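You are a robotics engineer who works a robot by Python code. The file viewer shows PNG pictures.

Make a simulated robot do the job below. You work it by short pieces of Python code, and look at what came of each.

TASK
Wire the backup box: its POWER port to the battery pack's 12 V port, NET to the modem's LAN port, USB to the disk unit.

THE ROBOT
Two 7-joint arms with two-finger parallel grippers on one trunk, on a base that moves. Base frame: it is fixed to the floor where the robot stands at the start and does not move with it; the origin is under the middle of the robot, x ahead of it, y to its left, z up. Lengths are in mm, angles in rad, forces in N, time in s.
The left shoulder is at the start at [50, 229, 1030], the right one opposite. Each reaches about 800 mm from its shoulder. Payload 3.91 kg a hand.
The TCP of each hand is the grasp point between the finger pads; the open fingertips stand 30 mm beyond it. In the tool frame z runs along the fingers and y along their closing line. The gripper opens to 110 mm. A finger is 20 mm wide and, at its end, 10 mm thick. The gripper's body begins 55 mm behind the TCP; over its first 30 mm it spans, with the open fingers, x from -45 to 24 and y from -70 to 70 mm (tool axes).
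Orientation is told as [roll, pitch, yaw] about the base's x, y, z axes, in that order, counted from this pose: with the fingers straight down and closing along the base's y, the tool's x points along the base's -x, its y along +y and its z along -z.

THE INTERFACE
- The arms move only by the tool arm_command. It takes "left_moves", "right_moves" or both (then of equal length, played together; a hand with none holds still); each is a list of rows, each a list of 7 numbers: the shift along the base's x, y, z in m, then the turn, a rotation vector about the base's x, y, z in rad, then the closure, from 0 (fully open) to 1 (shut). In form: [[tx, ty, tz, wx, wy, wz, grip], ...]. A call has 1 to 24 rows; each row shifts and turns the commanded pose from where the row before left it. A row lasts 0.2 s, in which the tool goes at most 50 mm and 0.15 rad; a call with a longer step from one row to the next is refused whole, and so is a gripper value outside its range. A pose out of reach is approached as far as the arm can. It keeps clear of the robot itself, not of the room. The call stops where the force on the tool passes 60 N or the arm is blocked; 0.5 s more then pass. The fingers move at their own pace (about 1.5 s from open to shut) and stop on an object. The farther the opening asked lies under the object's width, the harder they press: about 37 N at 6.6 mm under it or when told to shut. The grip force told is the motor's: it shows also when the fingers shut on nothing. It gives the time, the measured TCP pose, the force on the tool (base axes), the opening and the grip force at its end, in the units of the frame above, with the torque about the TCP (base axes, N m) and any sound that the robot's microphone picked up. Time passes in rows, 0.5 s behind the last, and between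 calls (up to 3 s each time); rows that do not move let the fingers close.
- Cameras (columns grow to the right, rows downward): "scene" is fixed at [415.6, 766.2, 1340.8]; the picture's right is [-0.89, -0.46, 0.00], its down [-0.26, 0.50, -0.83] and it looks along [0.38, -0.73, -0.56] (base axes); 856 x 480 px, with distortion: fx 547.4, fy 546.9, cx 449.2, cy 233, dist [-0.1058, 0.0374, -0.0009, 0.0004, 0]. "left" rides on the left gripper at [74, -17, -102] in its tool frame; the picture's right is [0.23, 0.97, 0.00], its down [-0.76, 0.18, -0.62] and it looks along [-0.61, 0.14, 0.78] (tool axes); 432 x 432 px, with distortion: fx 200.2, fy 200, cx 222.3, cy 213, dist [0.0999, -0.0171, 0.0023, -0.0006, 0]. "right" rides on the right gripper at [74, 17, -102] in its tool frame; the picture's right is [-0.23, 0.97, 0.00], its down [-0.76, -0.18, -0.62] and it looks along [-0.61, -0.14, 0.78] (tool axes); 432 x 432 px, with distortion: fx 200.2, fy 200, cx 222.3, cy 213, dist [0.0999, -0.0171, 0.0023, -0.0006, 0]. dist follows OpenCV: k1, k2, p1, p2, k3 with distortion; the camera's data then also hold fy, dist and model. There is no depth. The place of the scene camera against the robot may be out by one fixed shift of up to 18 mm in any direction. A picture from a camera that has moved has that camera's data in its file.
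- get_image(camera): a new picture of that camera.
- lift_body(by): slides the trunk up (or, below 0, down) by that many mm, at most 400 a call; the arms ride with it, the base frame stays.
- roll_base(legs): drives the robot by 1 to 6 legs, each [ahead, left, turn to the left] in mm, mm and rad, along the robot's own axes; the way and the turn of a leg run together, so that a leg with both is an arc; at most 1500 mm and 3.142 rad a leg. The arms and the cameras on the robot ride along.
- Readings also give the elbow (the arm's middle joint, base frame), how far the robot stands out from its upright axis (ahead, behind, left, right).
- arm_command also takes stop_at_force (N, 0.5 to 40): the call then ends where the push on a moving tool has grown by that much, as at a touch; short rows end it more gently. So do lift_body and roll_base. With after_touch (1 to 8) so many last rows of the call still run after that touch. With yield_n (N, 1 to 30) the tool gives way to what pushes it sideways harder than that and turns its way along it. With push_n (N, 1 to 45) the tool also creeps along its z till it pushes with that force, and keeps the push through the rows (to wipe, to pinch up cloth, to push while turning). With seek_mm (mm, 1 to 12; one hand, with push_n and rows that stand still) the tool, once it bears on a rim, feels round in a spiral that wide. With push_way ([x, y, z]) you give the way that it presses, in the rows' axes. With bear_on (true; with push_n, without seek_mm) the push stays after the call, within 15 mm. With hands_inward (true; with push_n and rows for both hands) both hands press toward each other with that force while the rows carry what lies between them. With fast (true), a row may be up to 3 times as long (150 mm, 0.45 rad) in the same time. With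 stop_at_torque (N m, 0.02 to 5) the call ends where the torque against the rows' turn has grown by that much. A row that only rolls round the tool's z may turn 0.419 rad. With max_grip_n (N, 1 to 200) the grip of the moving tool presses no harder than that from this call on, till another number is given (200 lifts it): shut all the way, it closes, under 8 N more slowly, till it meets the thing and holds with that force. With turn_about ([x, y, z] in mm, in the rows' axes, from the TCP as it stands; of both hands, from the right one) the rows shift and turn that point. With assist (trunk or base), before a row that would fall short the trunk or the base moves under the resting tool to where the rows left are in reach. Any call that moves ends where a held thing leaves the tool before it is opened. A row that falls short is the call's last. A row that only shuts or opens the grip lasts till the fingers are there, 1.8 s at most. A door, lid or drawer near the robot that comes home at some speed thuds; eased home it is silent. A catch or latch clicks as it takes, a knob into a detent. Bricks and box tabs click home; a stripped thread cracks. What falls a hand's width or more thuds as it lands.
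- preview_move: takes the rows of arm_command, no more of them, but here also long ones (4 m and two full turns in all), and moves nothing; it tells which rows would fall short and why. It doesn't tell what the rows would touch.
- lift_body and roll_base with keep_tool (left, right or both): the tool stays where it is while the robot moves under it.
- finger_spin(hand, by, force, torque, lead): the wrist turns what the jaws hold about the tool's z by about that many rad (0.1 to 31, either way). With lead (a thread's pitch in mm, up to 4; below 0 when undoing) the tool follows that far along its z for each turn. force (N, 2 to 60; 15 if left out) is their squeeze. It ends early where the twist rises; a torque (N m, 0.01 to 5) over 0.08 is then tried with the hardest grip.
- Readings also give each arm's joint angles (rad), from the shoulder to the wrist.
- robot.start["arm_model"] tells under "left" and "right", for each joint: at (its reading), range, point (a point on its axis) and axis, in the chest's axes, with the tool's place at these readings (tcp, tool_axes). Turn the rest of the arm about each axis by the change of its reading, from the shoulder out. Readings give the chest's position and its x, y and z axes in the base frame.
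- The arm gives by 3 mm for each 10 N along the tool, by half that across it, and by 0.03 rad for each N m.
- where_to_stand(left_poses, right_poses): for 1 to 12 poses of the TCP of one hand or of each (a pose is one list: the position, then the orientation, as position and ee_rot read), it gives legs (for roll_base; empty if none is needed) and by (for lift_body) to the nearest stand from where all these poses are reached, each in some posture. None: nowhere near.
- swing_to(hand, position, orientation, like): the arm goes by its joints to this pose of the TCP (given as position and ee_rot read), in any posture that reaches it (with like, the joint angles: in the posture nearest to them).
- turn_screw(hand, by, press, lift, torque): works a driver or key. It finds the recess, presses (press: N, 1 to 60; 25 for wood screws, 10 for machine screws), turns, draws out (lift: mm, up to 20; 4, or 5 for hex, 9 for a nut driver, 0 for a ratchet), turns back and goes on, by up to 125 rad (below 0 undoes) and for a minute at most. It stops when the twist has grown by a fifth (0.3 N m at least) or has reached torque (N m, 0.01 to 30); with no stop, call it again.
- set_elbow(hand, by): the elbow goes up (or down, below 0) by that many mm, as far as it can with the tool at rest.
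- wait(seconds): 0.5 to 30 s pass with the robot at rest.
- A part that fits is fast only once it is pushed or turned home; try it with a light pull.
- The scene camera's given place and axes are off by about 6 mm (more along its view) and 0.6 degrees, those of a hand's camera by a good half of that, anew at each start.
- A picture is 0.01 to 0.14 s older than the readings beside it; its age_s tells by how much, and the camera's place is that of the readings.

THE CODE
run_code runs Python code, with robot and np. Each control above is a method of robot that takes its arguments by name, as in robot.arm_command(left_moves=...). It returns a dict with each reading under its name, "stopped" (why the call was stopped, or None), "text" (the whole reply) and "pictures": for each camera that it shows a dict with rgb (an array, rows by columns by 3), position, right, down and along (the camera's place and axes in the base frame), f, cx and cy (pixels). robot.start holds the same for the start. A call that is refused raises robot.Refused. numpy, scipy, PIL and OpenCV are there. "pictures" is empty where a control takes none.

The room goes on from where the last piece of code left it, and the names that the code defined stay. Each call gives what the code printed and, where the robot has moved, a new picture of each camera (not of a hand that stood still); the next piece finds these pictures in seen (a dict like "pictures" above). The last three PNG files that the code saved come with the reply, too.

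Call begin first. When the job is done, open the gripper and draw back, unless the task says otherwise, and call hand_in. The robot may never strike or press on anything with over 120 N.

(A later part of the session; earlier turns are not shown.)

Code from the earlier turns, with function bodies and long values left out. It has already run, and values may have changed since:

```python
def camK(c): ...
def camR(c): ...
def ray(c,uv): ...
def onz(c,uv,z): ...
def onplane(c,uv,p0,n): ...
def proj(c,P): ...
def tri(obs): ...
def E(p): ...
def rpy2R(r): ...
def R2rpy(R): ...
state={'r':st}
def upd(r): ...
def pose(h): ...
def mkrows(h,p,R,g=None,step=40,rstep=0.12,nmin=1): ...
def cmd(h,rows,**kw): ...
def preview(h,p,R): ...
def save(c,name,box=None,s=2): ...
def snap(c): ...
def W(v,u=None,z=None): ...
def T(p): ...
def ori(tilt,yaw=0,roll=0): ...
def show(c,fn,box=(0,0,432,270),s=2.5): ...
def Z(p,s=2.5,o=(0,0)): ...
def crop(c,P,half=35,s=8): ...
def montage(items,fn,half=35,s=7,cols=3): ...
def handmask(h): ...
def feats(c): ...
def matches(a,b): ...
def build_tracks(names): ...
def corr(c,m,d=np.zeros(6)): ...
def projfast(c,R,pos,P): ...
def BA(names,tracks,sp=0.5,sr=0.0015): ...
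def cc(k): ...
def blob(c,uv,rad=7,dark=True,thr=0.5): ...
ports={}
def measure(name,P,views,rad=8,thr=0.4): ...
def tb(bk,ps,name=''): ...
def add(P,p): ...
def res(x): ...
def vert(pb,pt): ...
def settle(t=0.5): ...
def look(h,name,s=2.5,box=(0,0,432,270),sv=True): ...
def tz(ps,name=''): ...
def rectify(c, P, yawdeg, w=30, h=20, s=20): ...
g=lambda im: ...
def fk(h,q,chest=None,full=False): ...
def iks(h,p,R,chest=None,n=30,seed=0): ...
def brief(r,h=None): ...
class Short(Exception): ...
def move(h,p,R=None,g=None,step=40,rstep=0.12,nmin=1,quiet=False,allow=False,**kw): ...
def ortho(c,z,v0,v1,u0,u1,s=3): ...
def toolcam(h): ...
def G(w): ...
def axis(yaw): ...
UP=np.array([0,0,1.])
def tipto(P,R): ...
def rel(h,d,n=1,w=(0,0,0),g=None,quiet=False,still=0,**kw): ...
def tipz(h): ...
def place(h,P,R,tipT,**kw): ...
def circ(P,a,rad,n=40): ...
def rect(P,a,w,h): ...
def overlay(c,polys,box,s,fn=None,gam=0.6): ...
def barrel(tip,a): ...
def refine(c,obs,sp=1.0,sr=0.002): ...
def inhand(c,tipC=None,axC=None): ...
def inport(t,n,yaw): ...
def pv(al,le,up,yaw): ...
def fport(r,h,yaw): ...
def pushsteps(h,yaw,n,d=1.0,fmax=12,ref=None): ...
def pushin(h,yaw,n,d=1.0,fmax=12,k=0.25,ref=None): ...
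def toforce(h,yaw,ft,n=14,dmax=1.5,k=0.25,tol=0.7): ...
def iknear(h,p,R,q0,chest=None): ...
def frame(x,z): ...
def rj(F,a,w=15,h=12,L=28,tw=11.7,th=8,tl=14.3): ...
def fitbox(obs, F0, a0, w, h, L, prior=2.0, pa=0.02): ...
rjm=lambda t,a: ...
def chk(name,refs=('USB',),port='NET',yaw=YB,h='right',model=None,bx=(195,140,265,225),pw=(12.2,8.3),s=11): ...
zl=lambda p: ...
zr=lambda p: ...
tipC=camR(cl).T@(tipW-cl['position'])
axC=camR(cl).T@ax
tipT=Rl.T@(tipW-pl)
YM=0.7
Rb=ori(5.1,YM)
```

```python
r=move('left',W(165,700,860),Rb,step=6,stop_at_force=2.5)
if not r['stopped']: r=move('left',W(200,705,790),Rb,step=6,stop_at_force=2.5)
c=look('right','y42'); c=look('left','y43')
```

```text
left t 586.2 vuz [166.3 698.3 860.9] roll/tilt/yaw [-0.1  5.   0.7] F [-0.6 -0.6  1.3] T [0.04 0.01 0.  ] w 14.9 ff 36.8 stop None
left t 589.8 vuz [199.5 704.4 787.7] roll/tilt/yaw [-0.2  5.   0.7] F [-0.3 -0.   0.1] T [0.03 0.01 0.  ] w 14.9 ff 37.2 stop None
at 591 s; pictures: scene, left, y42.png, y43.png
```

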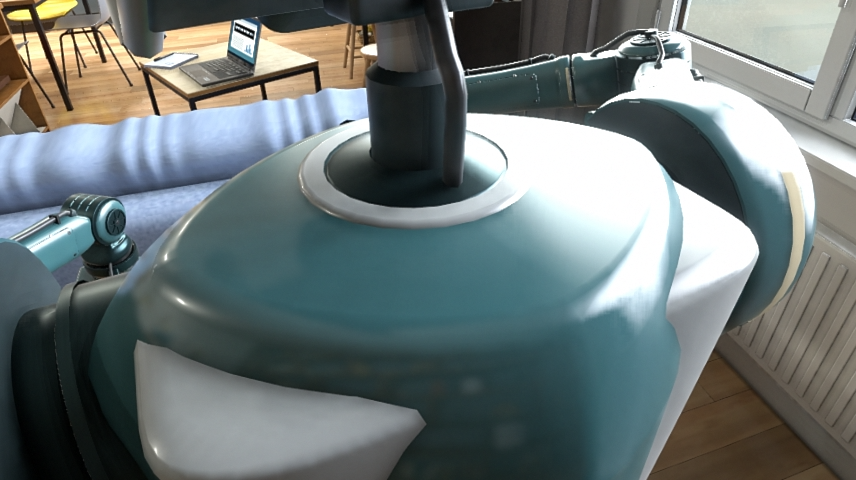

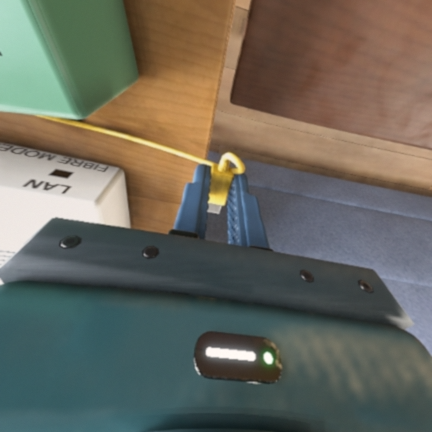

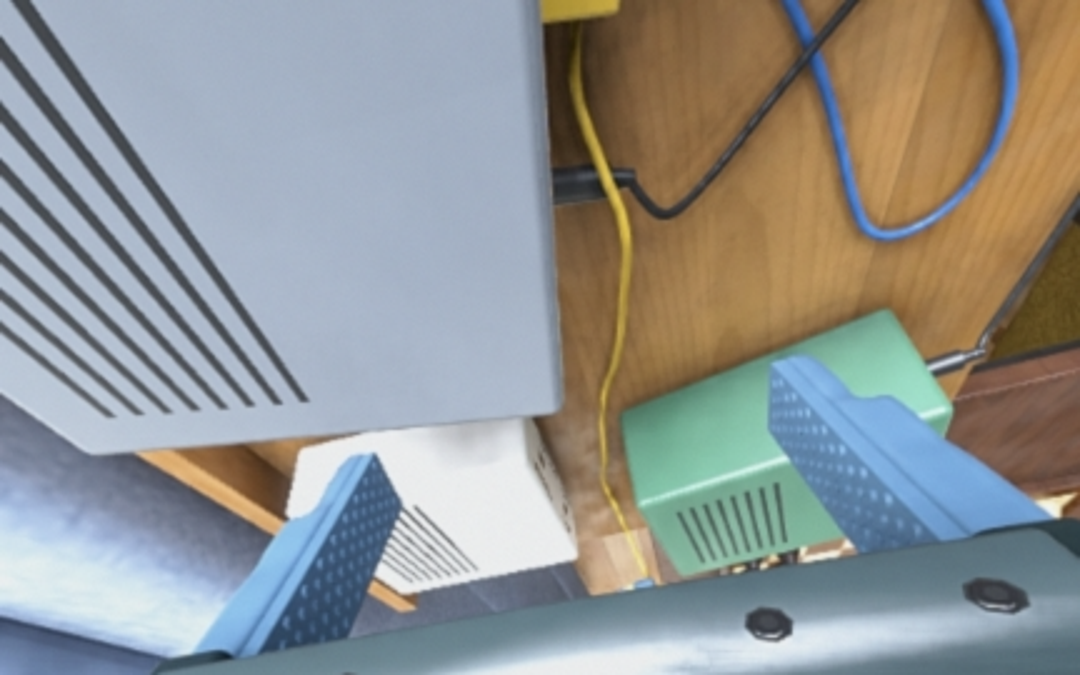

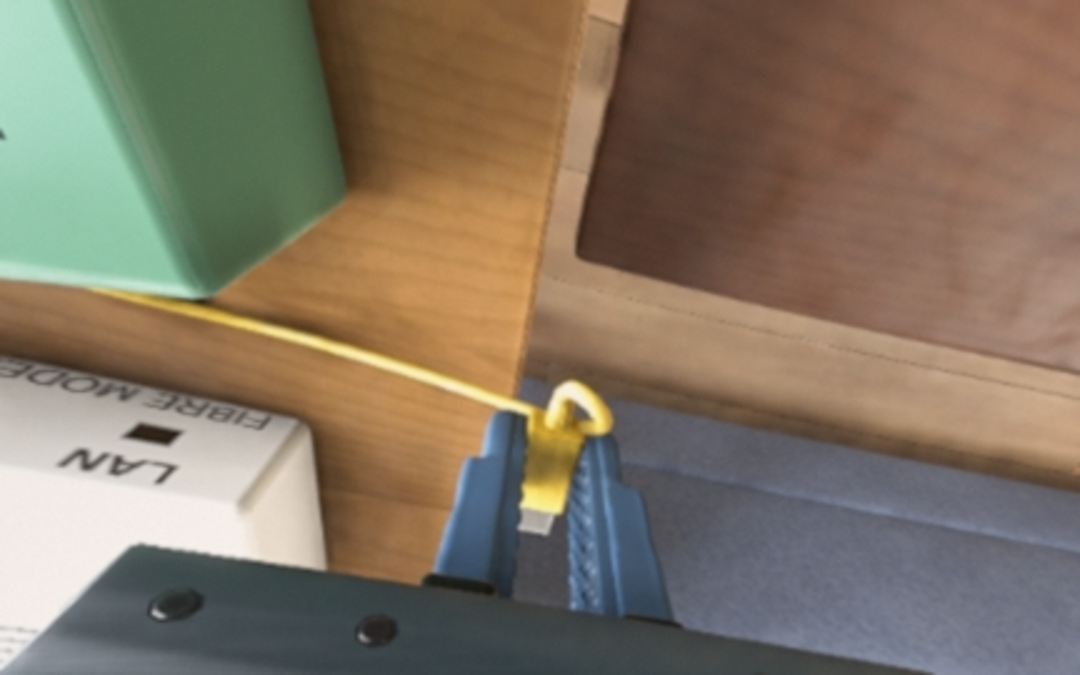

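```python
print(tipC,axC,tipT)
for h in ('left','right'):
    print(h,pose(h), T(pose(h)[0]))
```

```text
[ -8.892  -0.323 168.815] [-0.221  0.704  0.675] [-30.861  -0.293  30.407]
left (array([1088.1,  471.3,  787.9]), array([[-0.712,  0.699,  0.063],
       [ 0.696,  0.715, -0.063],
       [-0.089, -0.001, -0.996]])) [199.263 704.561 787.9  ]
right (array([826.2, 202.2, 889.1]), array([[-0.681, -0.678,  0.276],
       [-0.63 ,  0.735,  0.25 ],
       [-0.373, -0.004, -0.928]])) [204.354 329.087 889.1  ]
at 591 s; pictures: none, as the robot has not moved
```

```python
look('left','L1',s=2.2,box=(0,0,432,432)); look('right','R1',s=2.2,box=(0,0,432,432))
c=snap('scene'); show(c,'S1.png',(330,130,760,400),2.5)
print(state['r']['text'])
```

```text
time: 591.9
left_position: [1088.1, 471.3, 787.9]
left_ee_rot: [-0.001, -0.089, -0.774]
left_force: [-0.3, -0.4, 0.3]
left_mean force: [-0.23, 0.51, 0.48]
left_ft_torque: [0.01, -0.03, 0.02]
left_grip_width: 14.9
left_finger_force: 37.2
left_joint angles: [1.148, 0.593, -1.368, 1.23, 1.216, -1.34, 0.464]
left_elbow: [962.0, 754.8, 1030.5]
right_position: [826.2, 202.2, 889.1]
right_ee_rot: [-0.004, -0.382, 0.746]
right_force: [0.4, -0.2, 1.0]
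right_mean force: [0.0, 0.08, -0.08]
right_ft_torque: [-0.03, -0.01, 0.02]
right_grip_width: 109.8
right_finger_force: 0.1
right_joint angles: [1.6, 0.763, -1.829, 1.662, 1.765, -0.993, -0.538]
right_elbow: [488.8, 89.9, 1135.4]
trunk travel left (down, up): [-355.0, 148.0]
robot x, y, heading: [500.4, 605.5, -0.61]
stands out: [605.0, 295.0, 454.0, 498.0]
chest position: [498.3, 607.5, 1134.8]
chest axes: [[0.8218, -0.5698, 0.0001], [0.5698, 0.8218, 0.0], [-0.0001, 0.0, 1.0]]
at 592 s; pictures: scene, L1.png, R1.png, S1.png
```

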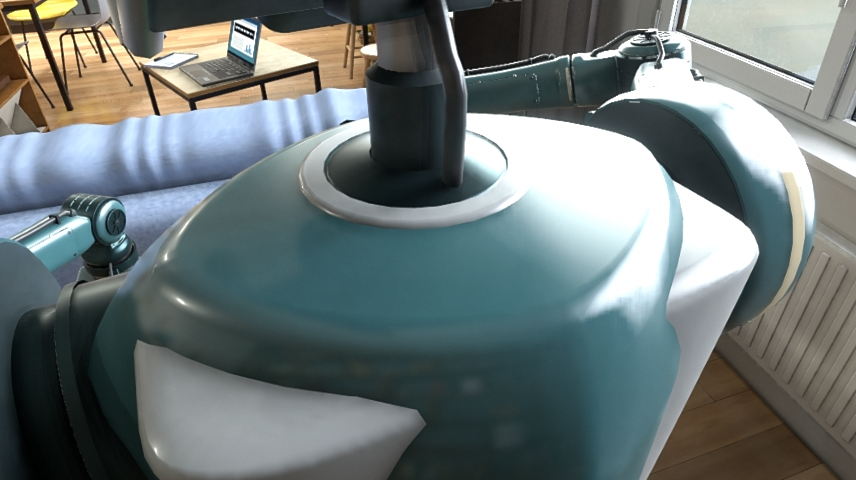

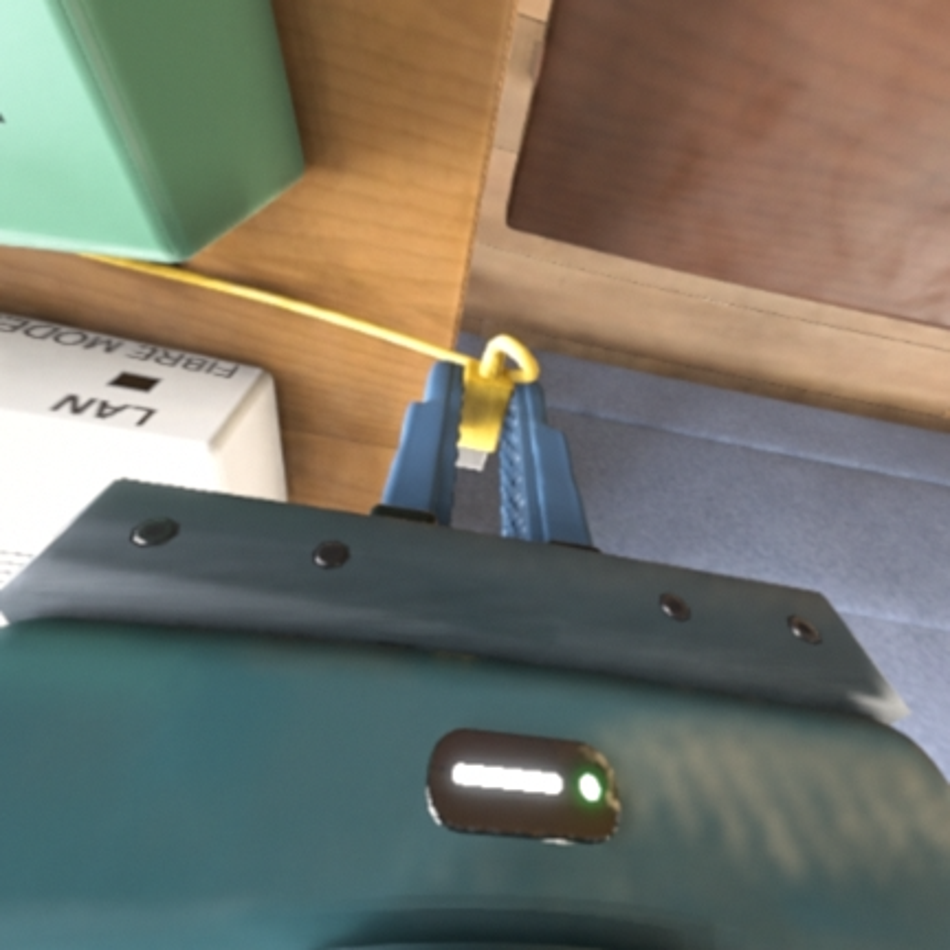

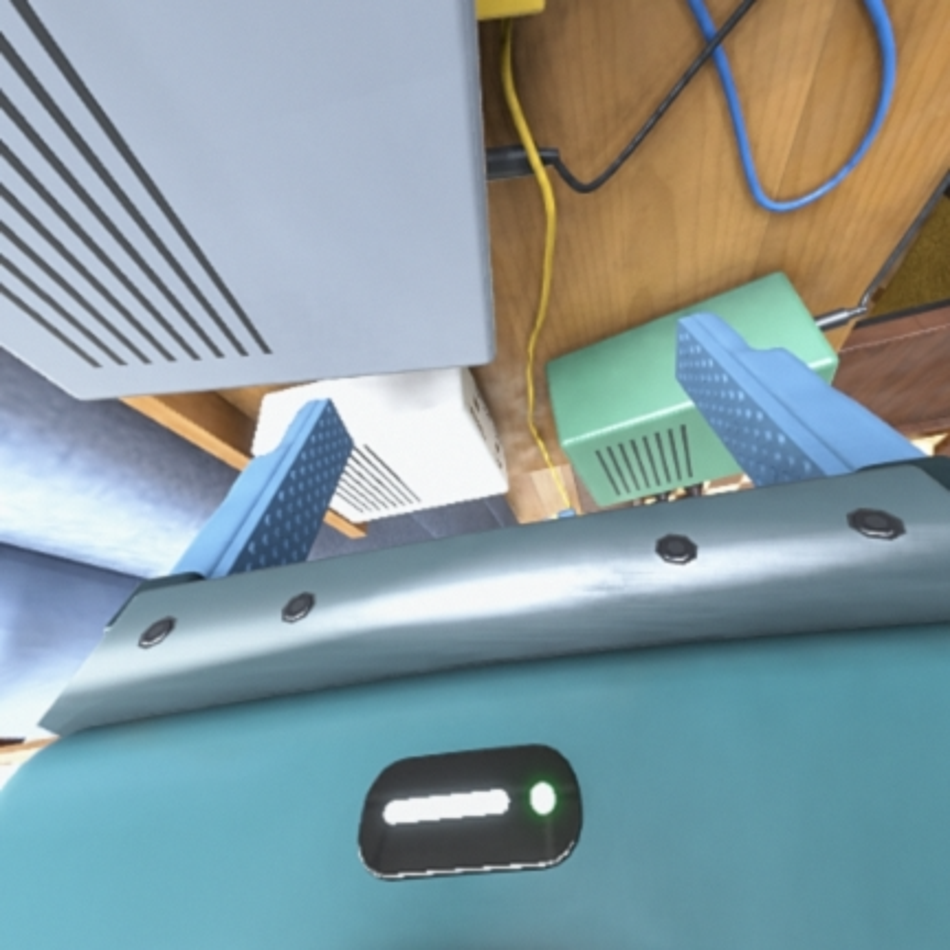

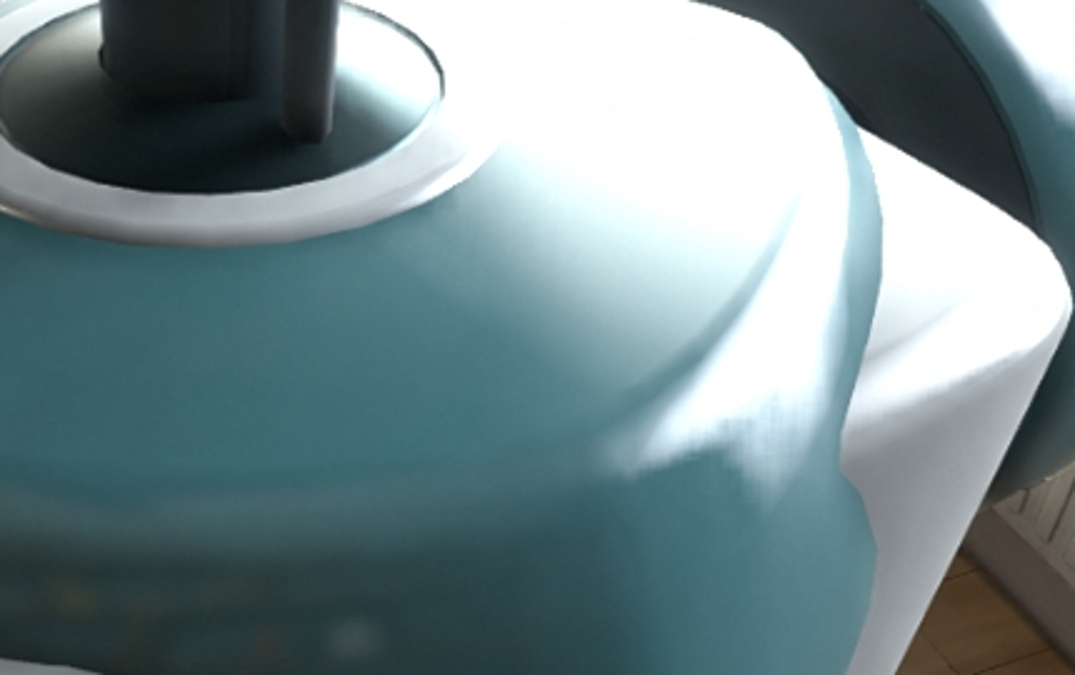

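```python
Rb=ori(5.1,YM)
r=place('left',W(238,635,752),Rb,tipT,step=15,stop_at_force=6)
look('left','L1',s=3,box=(0,60,330,280)); look('right','R1',s=4,box=(170,40,370,260))
```

```text
left t 595.2 vuz [204.4 634.7 779. ] roll/tilt/yaw [0.5 5.1 0.5] F [0.8 0.6 0.4] T [ 0.01  0.05 -0.04] w 14.9 ff 36.7 stop None
at 596 s; pictures: scene, left, L1.png, R1.png
```

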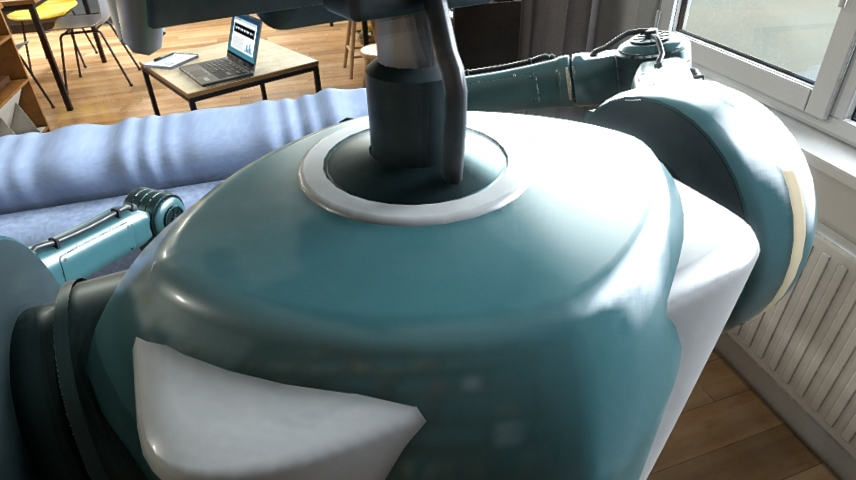

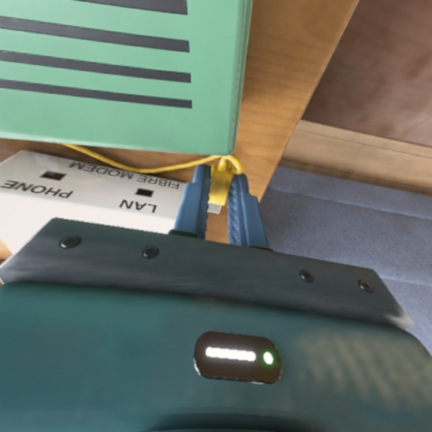

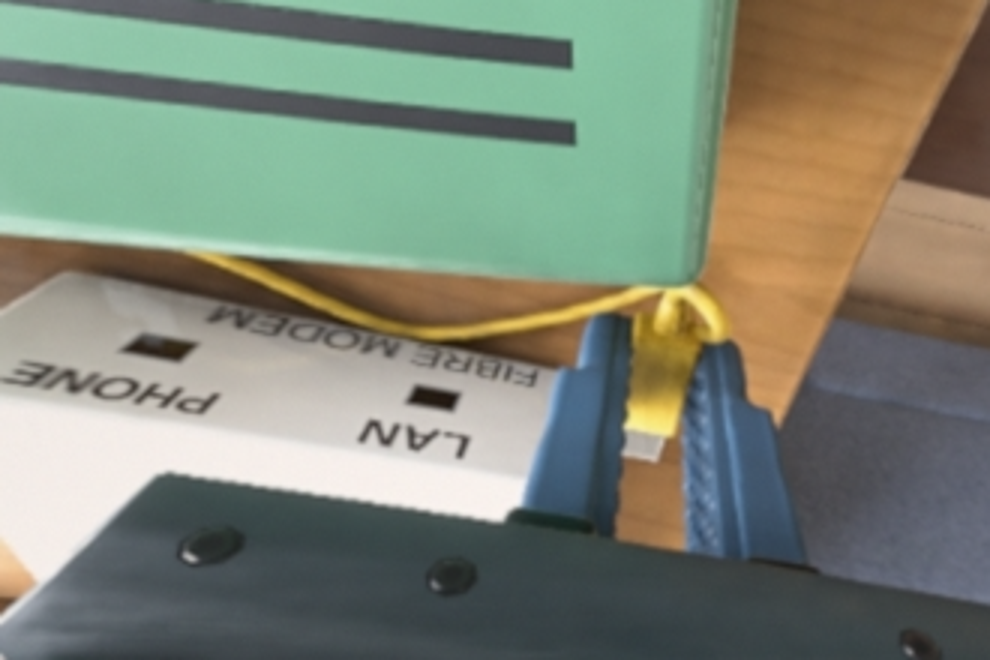

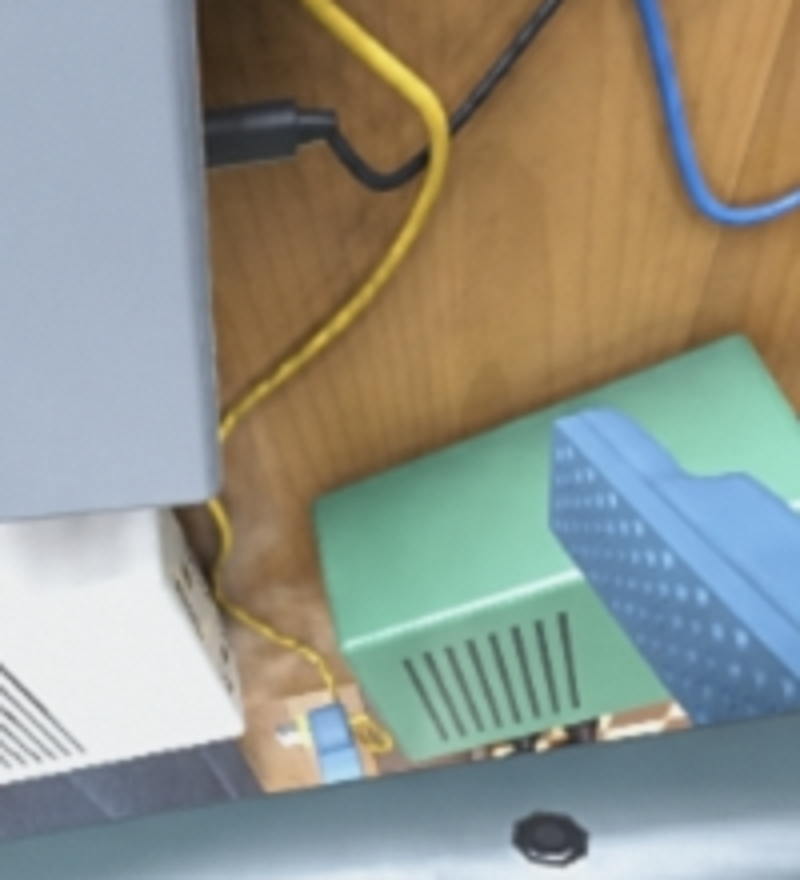

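```python
r=place('left',W(241,600,750),Rb,tipT,step=12,stop_at_force=4)
if not r['stopped']: r=place('left',W(241.5,574,742),Rb,tipT,step=12,stop_at_force=4)
look('left','L1',s=5,box=(110,110,310,250)); look('right','R1',s=4,box=(170,40,370,260))
```

```text
left t 598.0 vuz [207.6 598.8 776.4] roll/tilt/yaw [0.  4.9 0.7] F [-0.2  0.1  0.3] T [-0.01 -0.01 -0.02] w 14.9 ff 36.8 stop None
left t 599.6 vuz [210.2 575.9 769.5] roll/tilt/yaw [-0.3  5.4  0.7] F [ 0.4  0.9 -0.8] T [0.03 0.04 0.01] w 14.9 ff 36.8 stop None
at 601 s; pictures: scene, left, L1.png, R1.png
```

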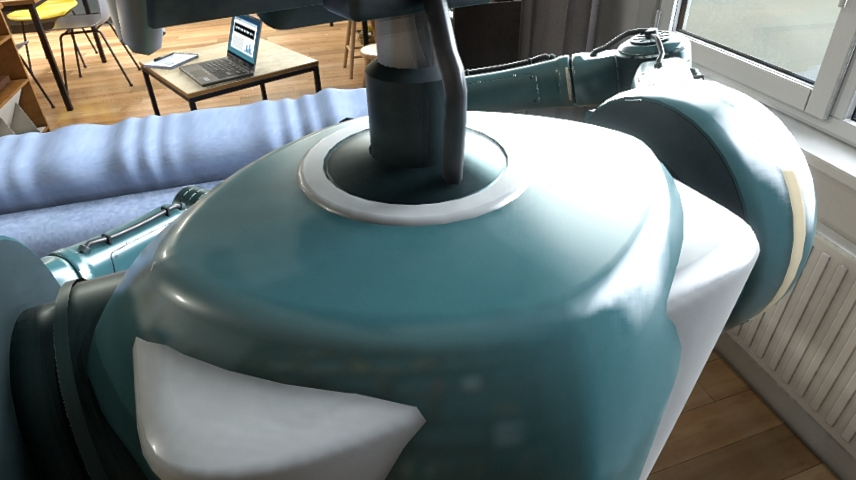

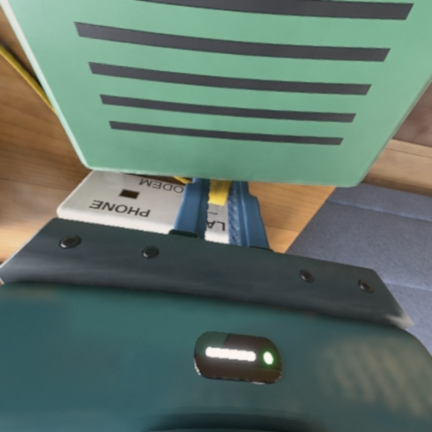

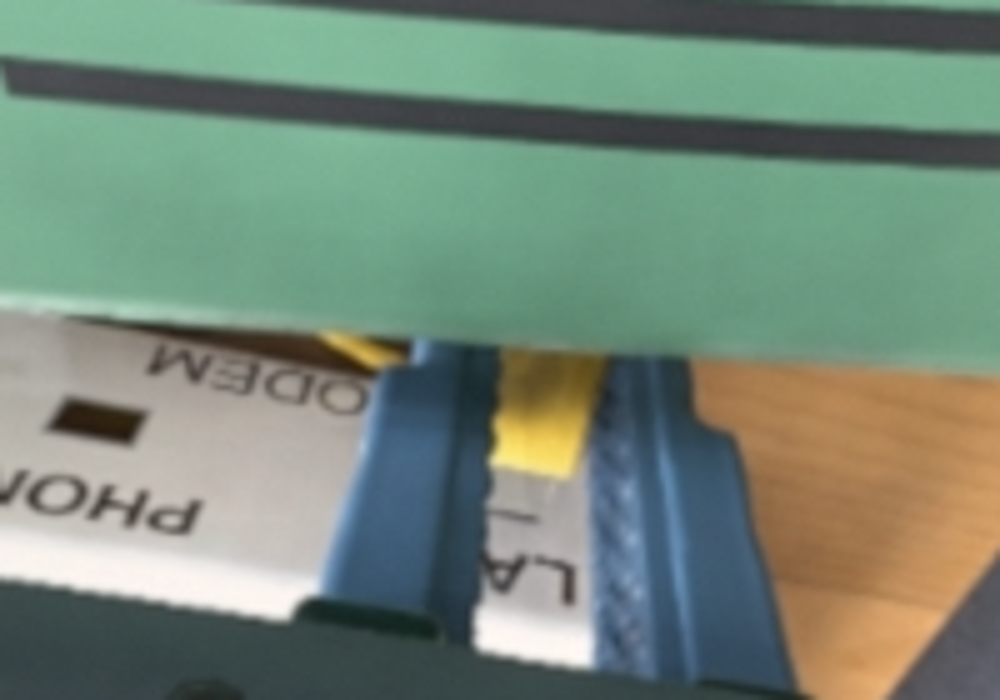

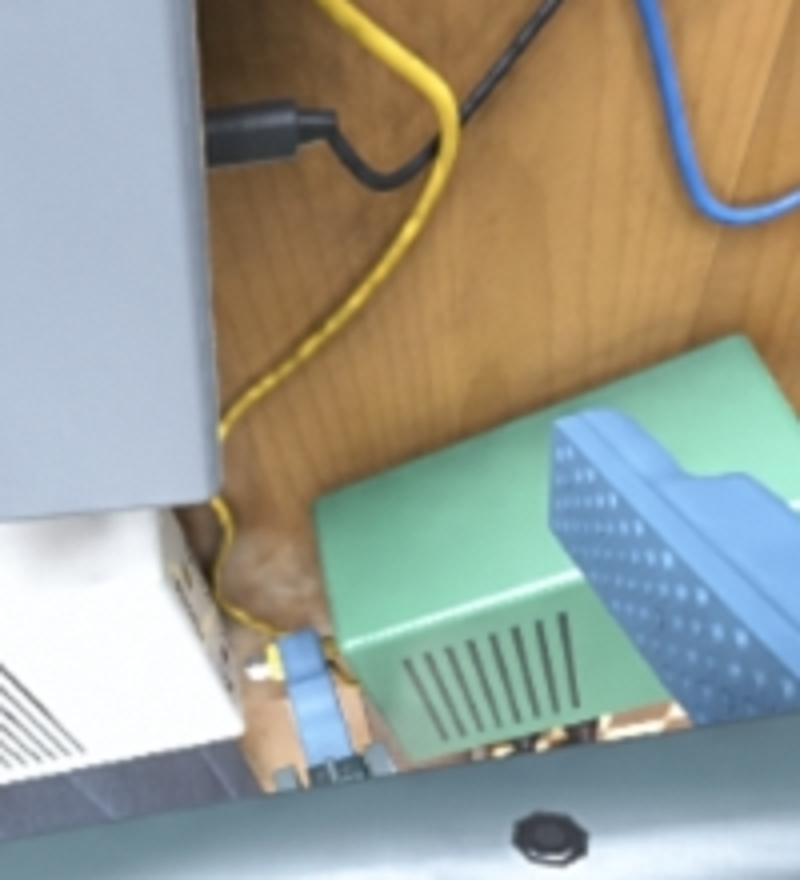

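```python
r=place('left',ports['LAN']-9*axis(YM),Rb,tipT,step=6,stop_at_force=4)
chk('c1',refs=('PHONE',),port='LAN',yaw=YM,h='left',model=rjm,bx=(180,160,260,240));
print(T(ports['LAN']))
```

```text
left t 601.6 vuz [208.2 573.4 758.8] roll/tilt/yaw [0.1 4.9 0.7] F [ 0.4 -0.3  0.6] T [0.04 0.   0.02] w 14.9 ff 37.5 stop None
c1 resid [array([1.56, 0.07])] tip rel [-9.619 -0.192  2.158] unrefined [-9.539  0.832  1.859] axis deg [ 0.5 -0. ]
[249.576 573.653 731.183]
at 602 s; pictures: scene, left, c1.png
```

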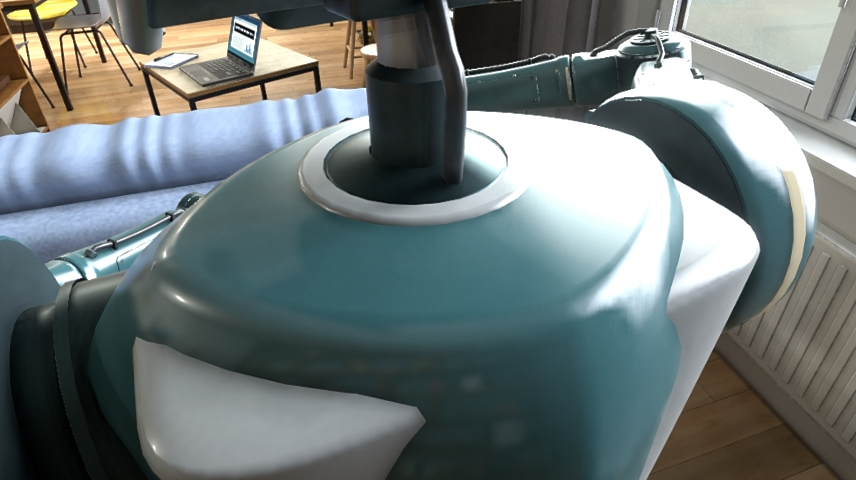

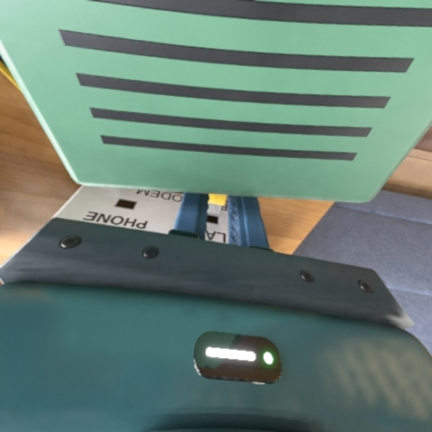

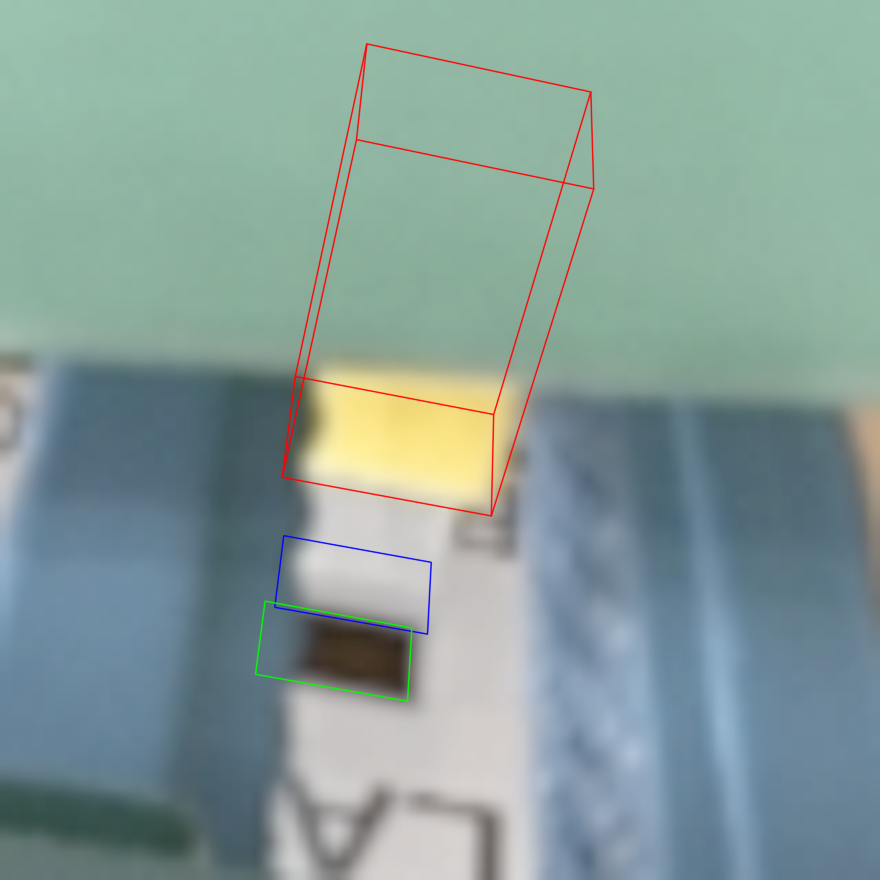

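```python
def prev(h,p,R,g=None):
    rows=mkrows(h,p,R,g,400,1.0,4)
    return robot.preview_move(**{h+'_moves':rows})['text']
for (v,u) in ((335,485),(350,510),(365,530)):
    for t,y in ((25,60),(32,55),(35,65),(40,50)):
        R=ori(t,y); p=tipto(W(v,u,762),R)
        print(v,u,t,y,'cam',np.round(T(p+R@[74,17,-102])),prev('right',p,R)[:170].replace('\n',' '))
```

```text
335 485 25 60 cam [259. 387. 850.] every row is in reach
335 485 32 55 cam [245. 386. 835.] every row is in reach
335 485 35 65 cam [262. 369. 828.] every row is in reach
335 485 40 50 cam [231. 388. 816.] every row is in reach
350 510 25 60 cam [274. 412. 850.] right hand would fall short: row 4 (row 4: the arm is stretched; short by 4.0 mm and 0.0 rad; the last pose is in reach with the trunk moved by -50.0 mm; with assist the 
350 510 32 55 cam [260. 411. 835.] every row is in reach
350 510 35 65 cam [277. 394. 828.] every row is in reach
350 510 40 50 cam [246. 413. 816.] every row is in reach
365 530 25 60 cam [289. 432. 850.] right hand would fall short: row 4 (row 4: the arm is stretched; short by 30.0 mm and 0.052 rad; the last pose is in reach with the trunk moved by -150.0 mm; with assist 
365 530 32 55 cam [275. 431. 835.] right hand would fall short: row 4 (row 4: the arm is stretched; short by 6.0 mm and 0.017 rad; the last pose is in reach with the trunk moved by -50.0 mm; with assist th
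365 530 35 65 cam [292. 414. 828.] right hand would fall short: row 4 (row 4: the arm is stretched; short by 13.0 mm and 0.017 rad; the last pose is in reach with the trunk moved by -50.0 mm; with assist t
365 530 40 50 cam [261. 433. 816.] every row is in reach
at 602 s; pictures: scene
```

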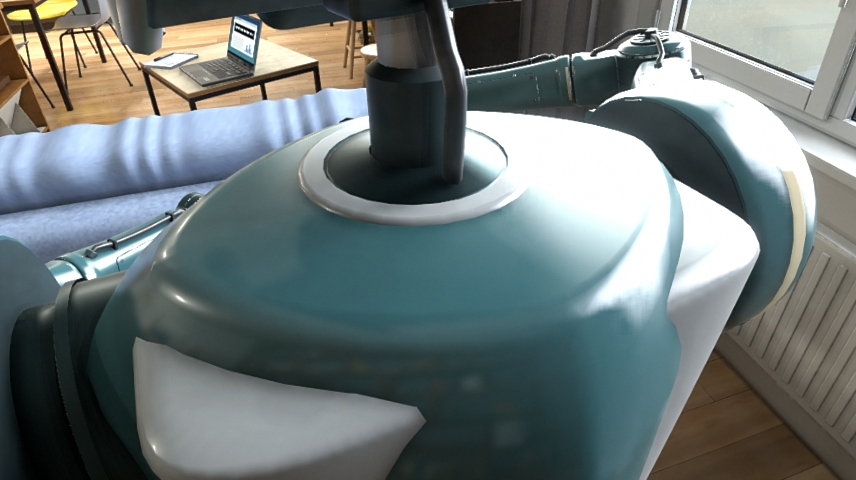

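```python
from scipy.spatial import cKDTree
def bodypts(p,R,h):
    g=np.array([[x,y,z] for x in np.linspace(-45,24,8) for y in np.linspace(-70,70,15) for z in np.linspace(-55,-110,6)])
    g2=np.array([[x,y,z] for x in np.linspace(-45,45,8) for y in np.linspace(-45,45,8) for z in np.linspace(-110,-230,8)])
    s=-17 if h=='left' else 17
    g3=np.array([[74+x,s+y,-102+z] for x in (-20,0,22) for y in (-22,0,22) for z in (-25,0,12)])
    return p+np.vstack([g,g2,g3])@R.T
pl,Rl=pose('left'); Lp=bodypts(pl+24*axis(YM),Rl,'left'); kd=cKDTree(Lp)
for (v,u) in ((335,485),(345,490),(355,495),(360,505)):
    for t,y in ((25,60),(28,70),(30,60),(32,75)):
        R=ori(t,y); p=tipto(W(v,u,762),R); B=bodypts(p,R,'right'); Bt=np.array([T(b) for b in B])
        ov=Bt[(Bt[:,1]<366-0.195*(Bt[:,0]-219)+10)]
        print(v,u,t,y,'clear',round(kd.query(B)[0].min()),'lowest over box',np.round(ov[:,2].min()) if len(ov) else None,prev('right',p,R)[:60].replace('\n',' '))
```

```text
335 485 25 60 clear 3 lowest over box 830.0 every row is in reach
335 485 28 70 clear 4 lowest over box 823.0 every row is in reach
335 485 30 60 clear 4 lowest over box 818.0 every row is in reach
335 485 32 75 clear 10 lowest over box 813.0 every row is in reach
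345 490 25 60 clear 5 lowest over box 841.0 every row is in reach
345 490 28 70 clear 6 lowest over box 823.0 every row is in reach
345 490 30 60 clear 4 lowest over box 818.0 every row is in reach
345 490 32 75 clear 7 lowest over box 813.0 every row is in reach
355 495 25 60 clear 8 lowest over box 864.0 every row is in reach
355 495 28 70 clear 13 lowest over box 833.0 right hand would fall short: row 4 (row 4: the arm is stretc
355 495 30 60 clear 8 lowest over box 850.0 every row is in reach
355 495 32 75 clear 14 lowest over box 813.0 right hand would fall short: row 4 (row 4: the arm is stretc
360 505 25 60 clear 8 lowest over box 979.0 right hand would fall short: row 4 (row 4: the arm is stretc
360 505 28 70 clear 14 lowest over box 856.0 right hand would fall short: row 4 (row 4: the arm is stretc
360 505 30 60 clear 8 lowest over box 850.0 every row is in reach
360 505 32 75 clear 16 lowest over box 844.0 right hand would fall short: row 4 (row 4: the arm is stretc
at 602 s; pictures: scene
```

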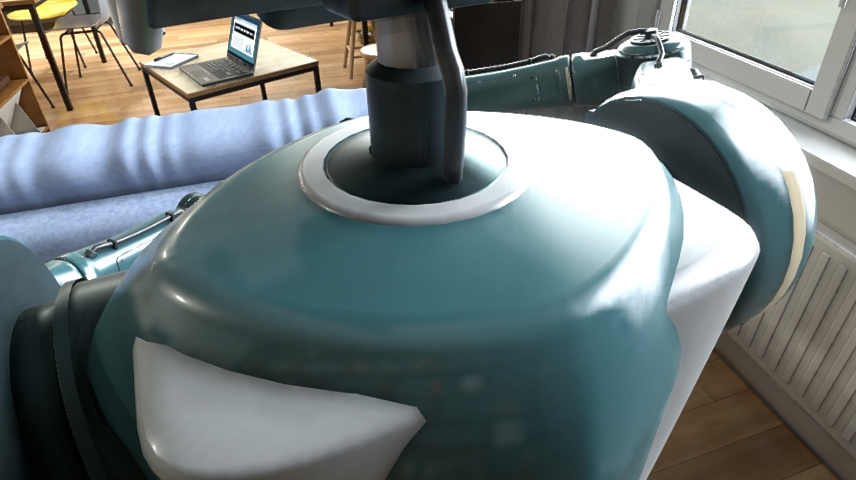

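```python
r=state['r']; cp=np.array(r['chest position']); cR=np.array(r['chest axes']).T
qr=np.array(r['right_joint angles']); ql=np.array(r['left_joint angles'])
for dz in (-60,-110):
    ch=(cp+dz*UP,cR); q,e,m=iknear('left',pl+24*axis(YM),Rl,ql,ch); print('left',dz,np.round(q,2),round(e,1),round(m,2),'elbow',np.round(T(fk('left',q,ch,True)[2][3])))
    for (v,u) in ((370,485),(385,490),(390,510)):
        for t,y in ((25,60),(30,55),(28,70),(35,50)):
            R=ori(t,y); p=tipto(W(v,u,762),R); B=bodypts(p,R,'right'); Bt=np.array([T(b) for b in B])
            ov=Bt[(Bt[:,1]<366-0.195*(Bt[:,0]-219)+10)]
            q,e,m=iknear('right',p,R,qr,ch); P=fk('right',q,ch,True)[2]
            print(dz,v,u,t,y,'clear',round(kd.query(B)[0].min()),'low',np.round(ov[:,2].min()) if len(ov) else None,'err',round(e,1),'marg',round(m,2),'q4',round(q[3],2),'elbow',np.round(T(P[3])),'wrist',np.round(T(P[5])))
```

```text
left -60 [ 1.22  0.28 -1.38  1.11  1.18 -1.43  0.65] 0.0 0.58 elbow [-36. 734. 976.]
-60 370 485 25 60 clear 25 low 841.0 err 0.1 marg 0.3 q4 0.33 elbow [  67.  259. 1020.] wrist [323. 404. 961.]
-60 370 485 30 55 clear 22 low 828.0 err 0.0 marg 0.49 q4 0.64 elbow [  78.  213. 1023.] wrist [307. 395. 953.]
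-60 370 485 28 70 clear 30 low 823.0 err 1.0 marg 0.11 q4 0.15 elbow [  60.  276. 1015.] wrist [333. 387. 956.]
-60 370 485 35 50 clear 18 low 815.0 err 0.0 marg 0.57 q4 0.82 elbow [  82.  187. 1025.] wrist [289. 388. 942.]
-60 385 490 25 60 clear 35 low 864.0 err 6.9 marg 0.1 q4 0.13 elbow [  56.  287. 1018.] wrist [327. 405. 961.]
-60 385 490 30 55 clear 31 low 850.0 err 0.0 marg 0.34 q4 0.38 elbow [  69.  251. 1016.] wrist [322. 400. 953.]
-60 385 490 28 70 clear 42 low 833.0 err 9.3 marg 0.1 q4 0.13 elbow [  59.  278. 1015.] wrist [333. 388. 956.]
-60 385 490 35 50 clear 26 low 836.0 err 0.0 marg 0.5 q4 0.66 elbow [  78.  210. 1019.] wrist [304. 393. 942.]
-60 390 510 25 60 clear 30 low None err 14.1 marg 0.1 q4 0.13 elbow [  52.  295. 1017.] wrist [320. 420. 960.]
-60 390 510 30 55 clear 24 low 950.0 err 4.6 marg 0.1 q4 0.13 elbow [  52.  293. 1013.] wrist [319. 417. 952.]
-60 390 510 28 70 clear 39 low 970.0 err 16.2 marg 0.1 q4 0.13 elbow [  56.  287. 1015.] wrist [326. 404. 956.]
-60 390 510 35 50 clear 17 low 921.0 err 0.0 marg 0.38 q4 0.47 elbow [  69.  246. 1013.] wrist [309. 413. 942.]
left -110 [ 1.3   0.31 -1.36  1.18  1.23 -1.52  0.67] 0.0 0.49 elbow [-33. 743. 949.]
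-110 370 485 25 60 clear 25 low 841.0 err 0.0 marg 0.42 q4 0.5 elbow [  77.  236. 1000.] wrist [323. 404. 961.]
-110 370 485 30 55 clear 22 low 828.0 err 0.0 marg 0.53 q4 0.74 elbow [  84.  199. 1002.] wrist [307. 395. 953.]
-110 370 485 28 70 clear 30 low 823.0 err 0.0 marg 0.38 q4 0.41 elbow [ 76. 239. 992.] wrist [335. 388. 956.]
-110 370 485 35 50 clear 18 low 815.0 err 0.0 marg 0.61 q4 0.91 elbow [  86.  175. 1003.] wrist [289. 388. 942.]
-110 385 490 25 60 clear 35 low 864.0 err 2.8 marg 0.1 q4 0.14 elbow [ 60. 288. 993.] wrist [334. 408. 961.]
-110 385 490 30 55 clear 31 low 850.0 err 0.0 marg 0.44 q4 0.54 elbow [ 79. 228. 996.] wrist [322. 400. 953.]
-110 385 490 28 70 clear 42 low 833.0 err 5.1 marg 0.1 q4 0.13 elbow [ 63. 279. 990.] wrist [340. 390. 956.]
-110 385 490 35 50 clear 26 low 836.0 err 0.0 marg 0.55 q4 0.76 elbow [ 84. 196. 998.] wrist [304. 393. 942.]
-110 390 510 25 60 clear 30 low None err 9.8 marg 0.1 q4 0.13 elbow [ 56. 296. 992.] wrist [327. 423. 960.]
-110 390 510 30 55 clear 24 low 950.0 err 0.2 marg 0.17 q4 0.21 elbow [ 61. 284. 990.] wrist [327. 420. 952.]
-110 390 510 28 70 clear 39 low 970.0 err 11.8 marg 0.1 q4 0.13 elbow [ 59. 288. 990.] wrist [334. 406. 955.]
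-110 390 510 35 50 clear 17 low 921.0 err 0.0 marg 0.45 q4 0.61 elbow [ 79. 227. 993.] wrist [309. 413. 942.]
at 602 s; pictures: none, as the robot has not moved
```

```python
r=upd(robot.lift_body(by=-70,keep_tool='both')); brief(r,'left'); brief(r,'right'); print(r['chest position'],r['stopped'])
Rh=ori(30,55)
move('right',W(300,380,890),Rh,g=1.0,step=25)
move('right',tipto(W(378,490,800),Rh),Rh,g=1.0,step=20,stop_at_force=6)
look('right','R1',s=2.2,box=(0,0,432,432));
```

```text
left t 603.9 vuz [208.5 573.7 760.1] roll/tilt/yaw [-0.1  4.9  0.7] F [ 0.4 -0.2  1.2] T [ 0.01  0.01 -0.01] w 14.9 ff 37.2 stop None
right t 603.9 vuz [204.9 328.5 890.4] roll/tilt/yaw [-0.2 21.8 87.9] F [0.8 0.6 0.3] T [ 0.01  0.01 -0.01] w 109.8 ff 0.1 stop None
[498.6, 606.7, 1065.0] None
right t 605.4 vuz [300.4 381.1 887.9] roll/tilt/yaw [ 0.2 30.2 54.6] F [ 0.7 -0.4 -0.7] T [0.01 0.01 0.02] w 0.3 ff 0.0 stop None
right t 611.1 vuz [370.4 475.5 826.5] roll/tilt/yaw [-0.2 30.1 55.1] F [ 1.2  0.5 -0.4] T [ 0.01 -0.01 -0.02] w 0.2 ff 18.7 stop None
at 612 s; pictures: scene, right, R1.png
```

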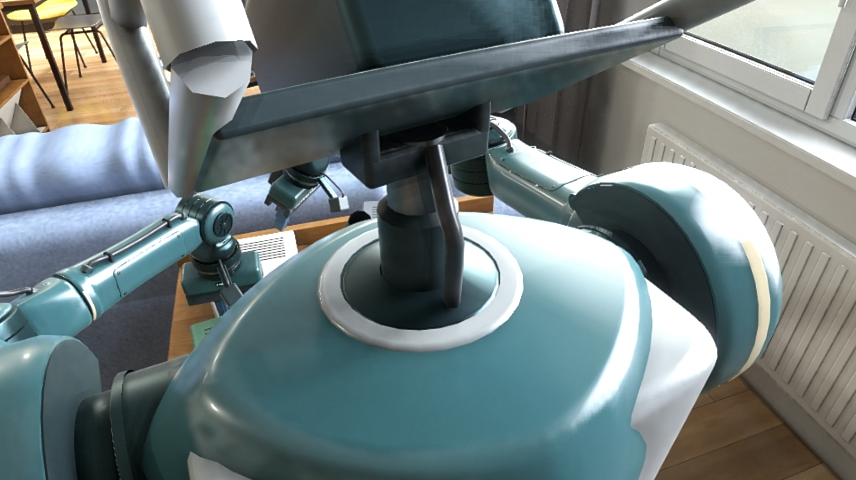

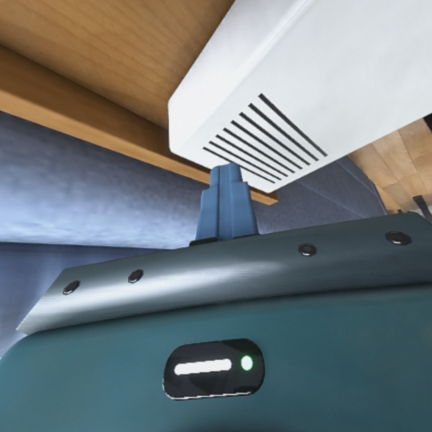

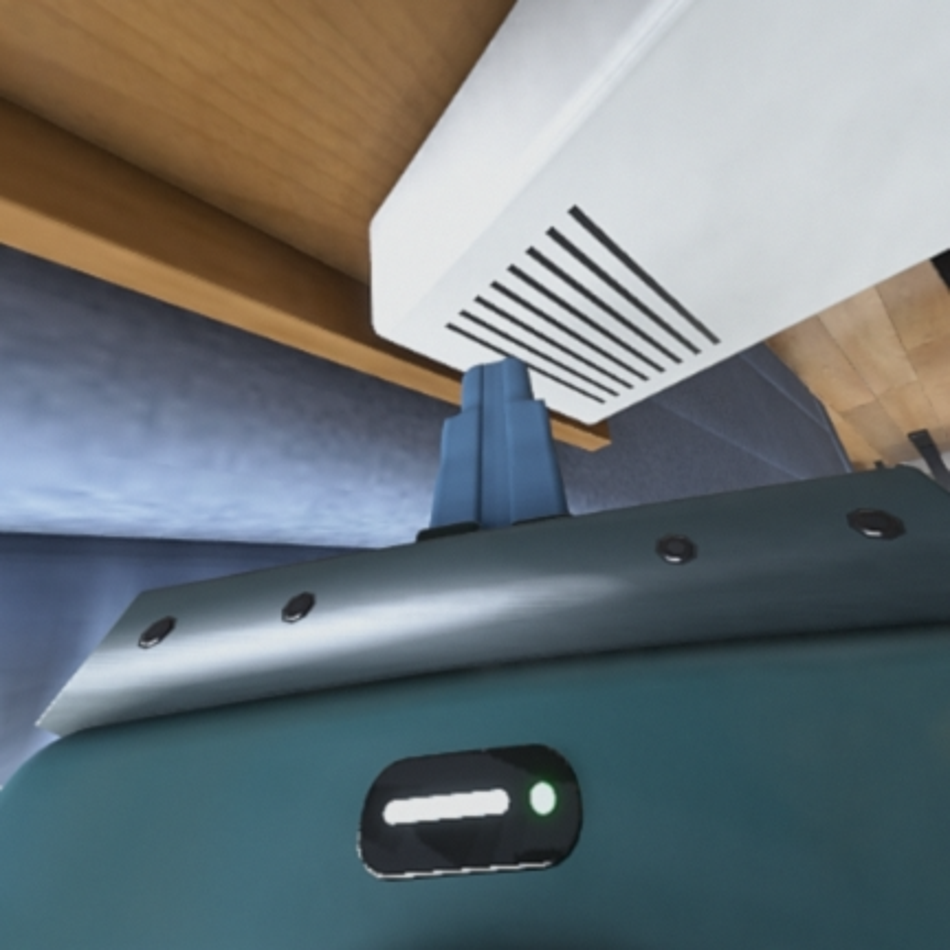

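```python
r=move('right',tipto(W(376,492,772),Rh),Rh,step=14,stop_at_force=4)
r=rel('right',[0,0,-14],n=14,stop_at_force=2)
print(tipz('right'))
look('right','R1',s=2.2,box=(0,0,432,432));
```

```text
right t 613.3 vuz [367.  481.1 798.5] roll/tilt/yaw [-0.2 29.8 55.4] F [-0.6 -0.3 -0.1] T [-0.01 -0.04 -0.02] w 0.2 ff 18.4 stop None
right t 615.5 vuz [366.3 481.3 792.6] roll/tilt/yaw [-0.2 29.8 55.3] F [ 0.1  0.2 -0.2] T [ 0.01 -0.01  0.02] w 0.2 ff 18.8 stop stopped in row 9 (right hand): the force on the tool changed by as much as was asked; the commanded pose now lies on the row's line, as far along as the tool got
   !! stopped in row 9 (right hand): the force on the tool changed by as much as was asked; the commanded pose now lies on the row's line, as far along as the tool got
761.5968315075586
at 616 s; pictures: scene, right, R1.png
```

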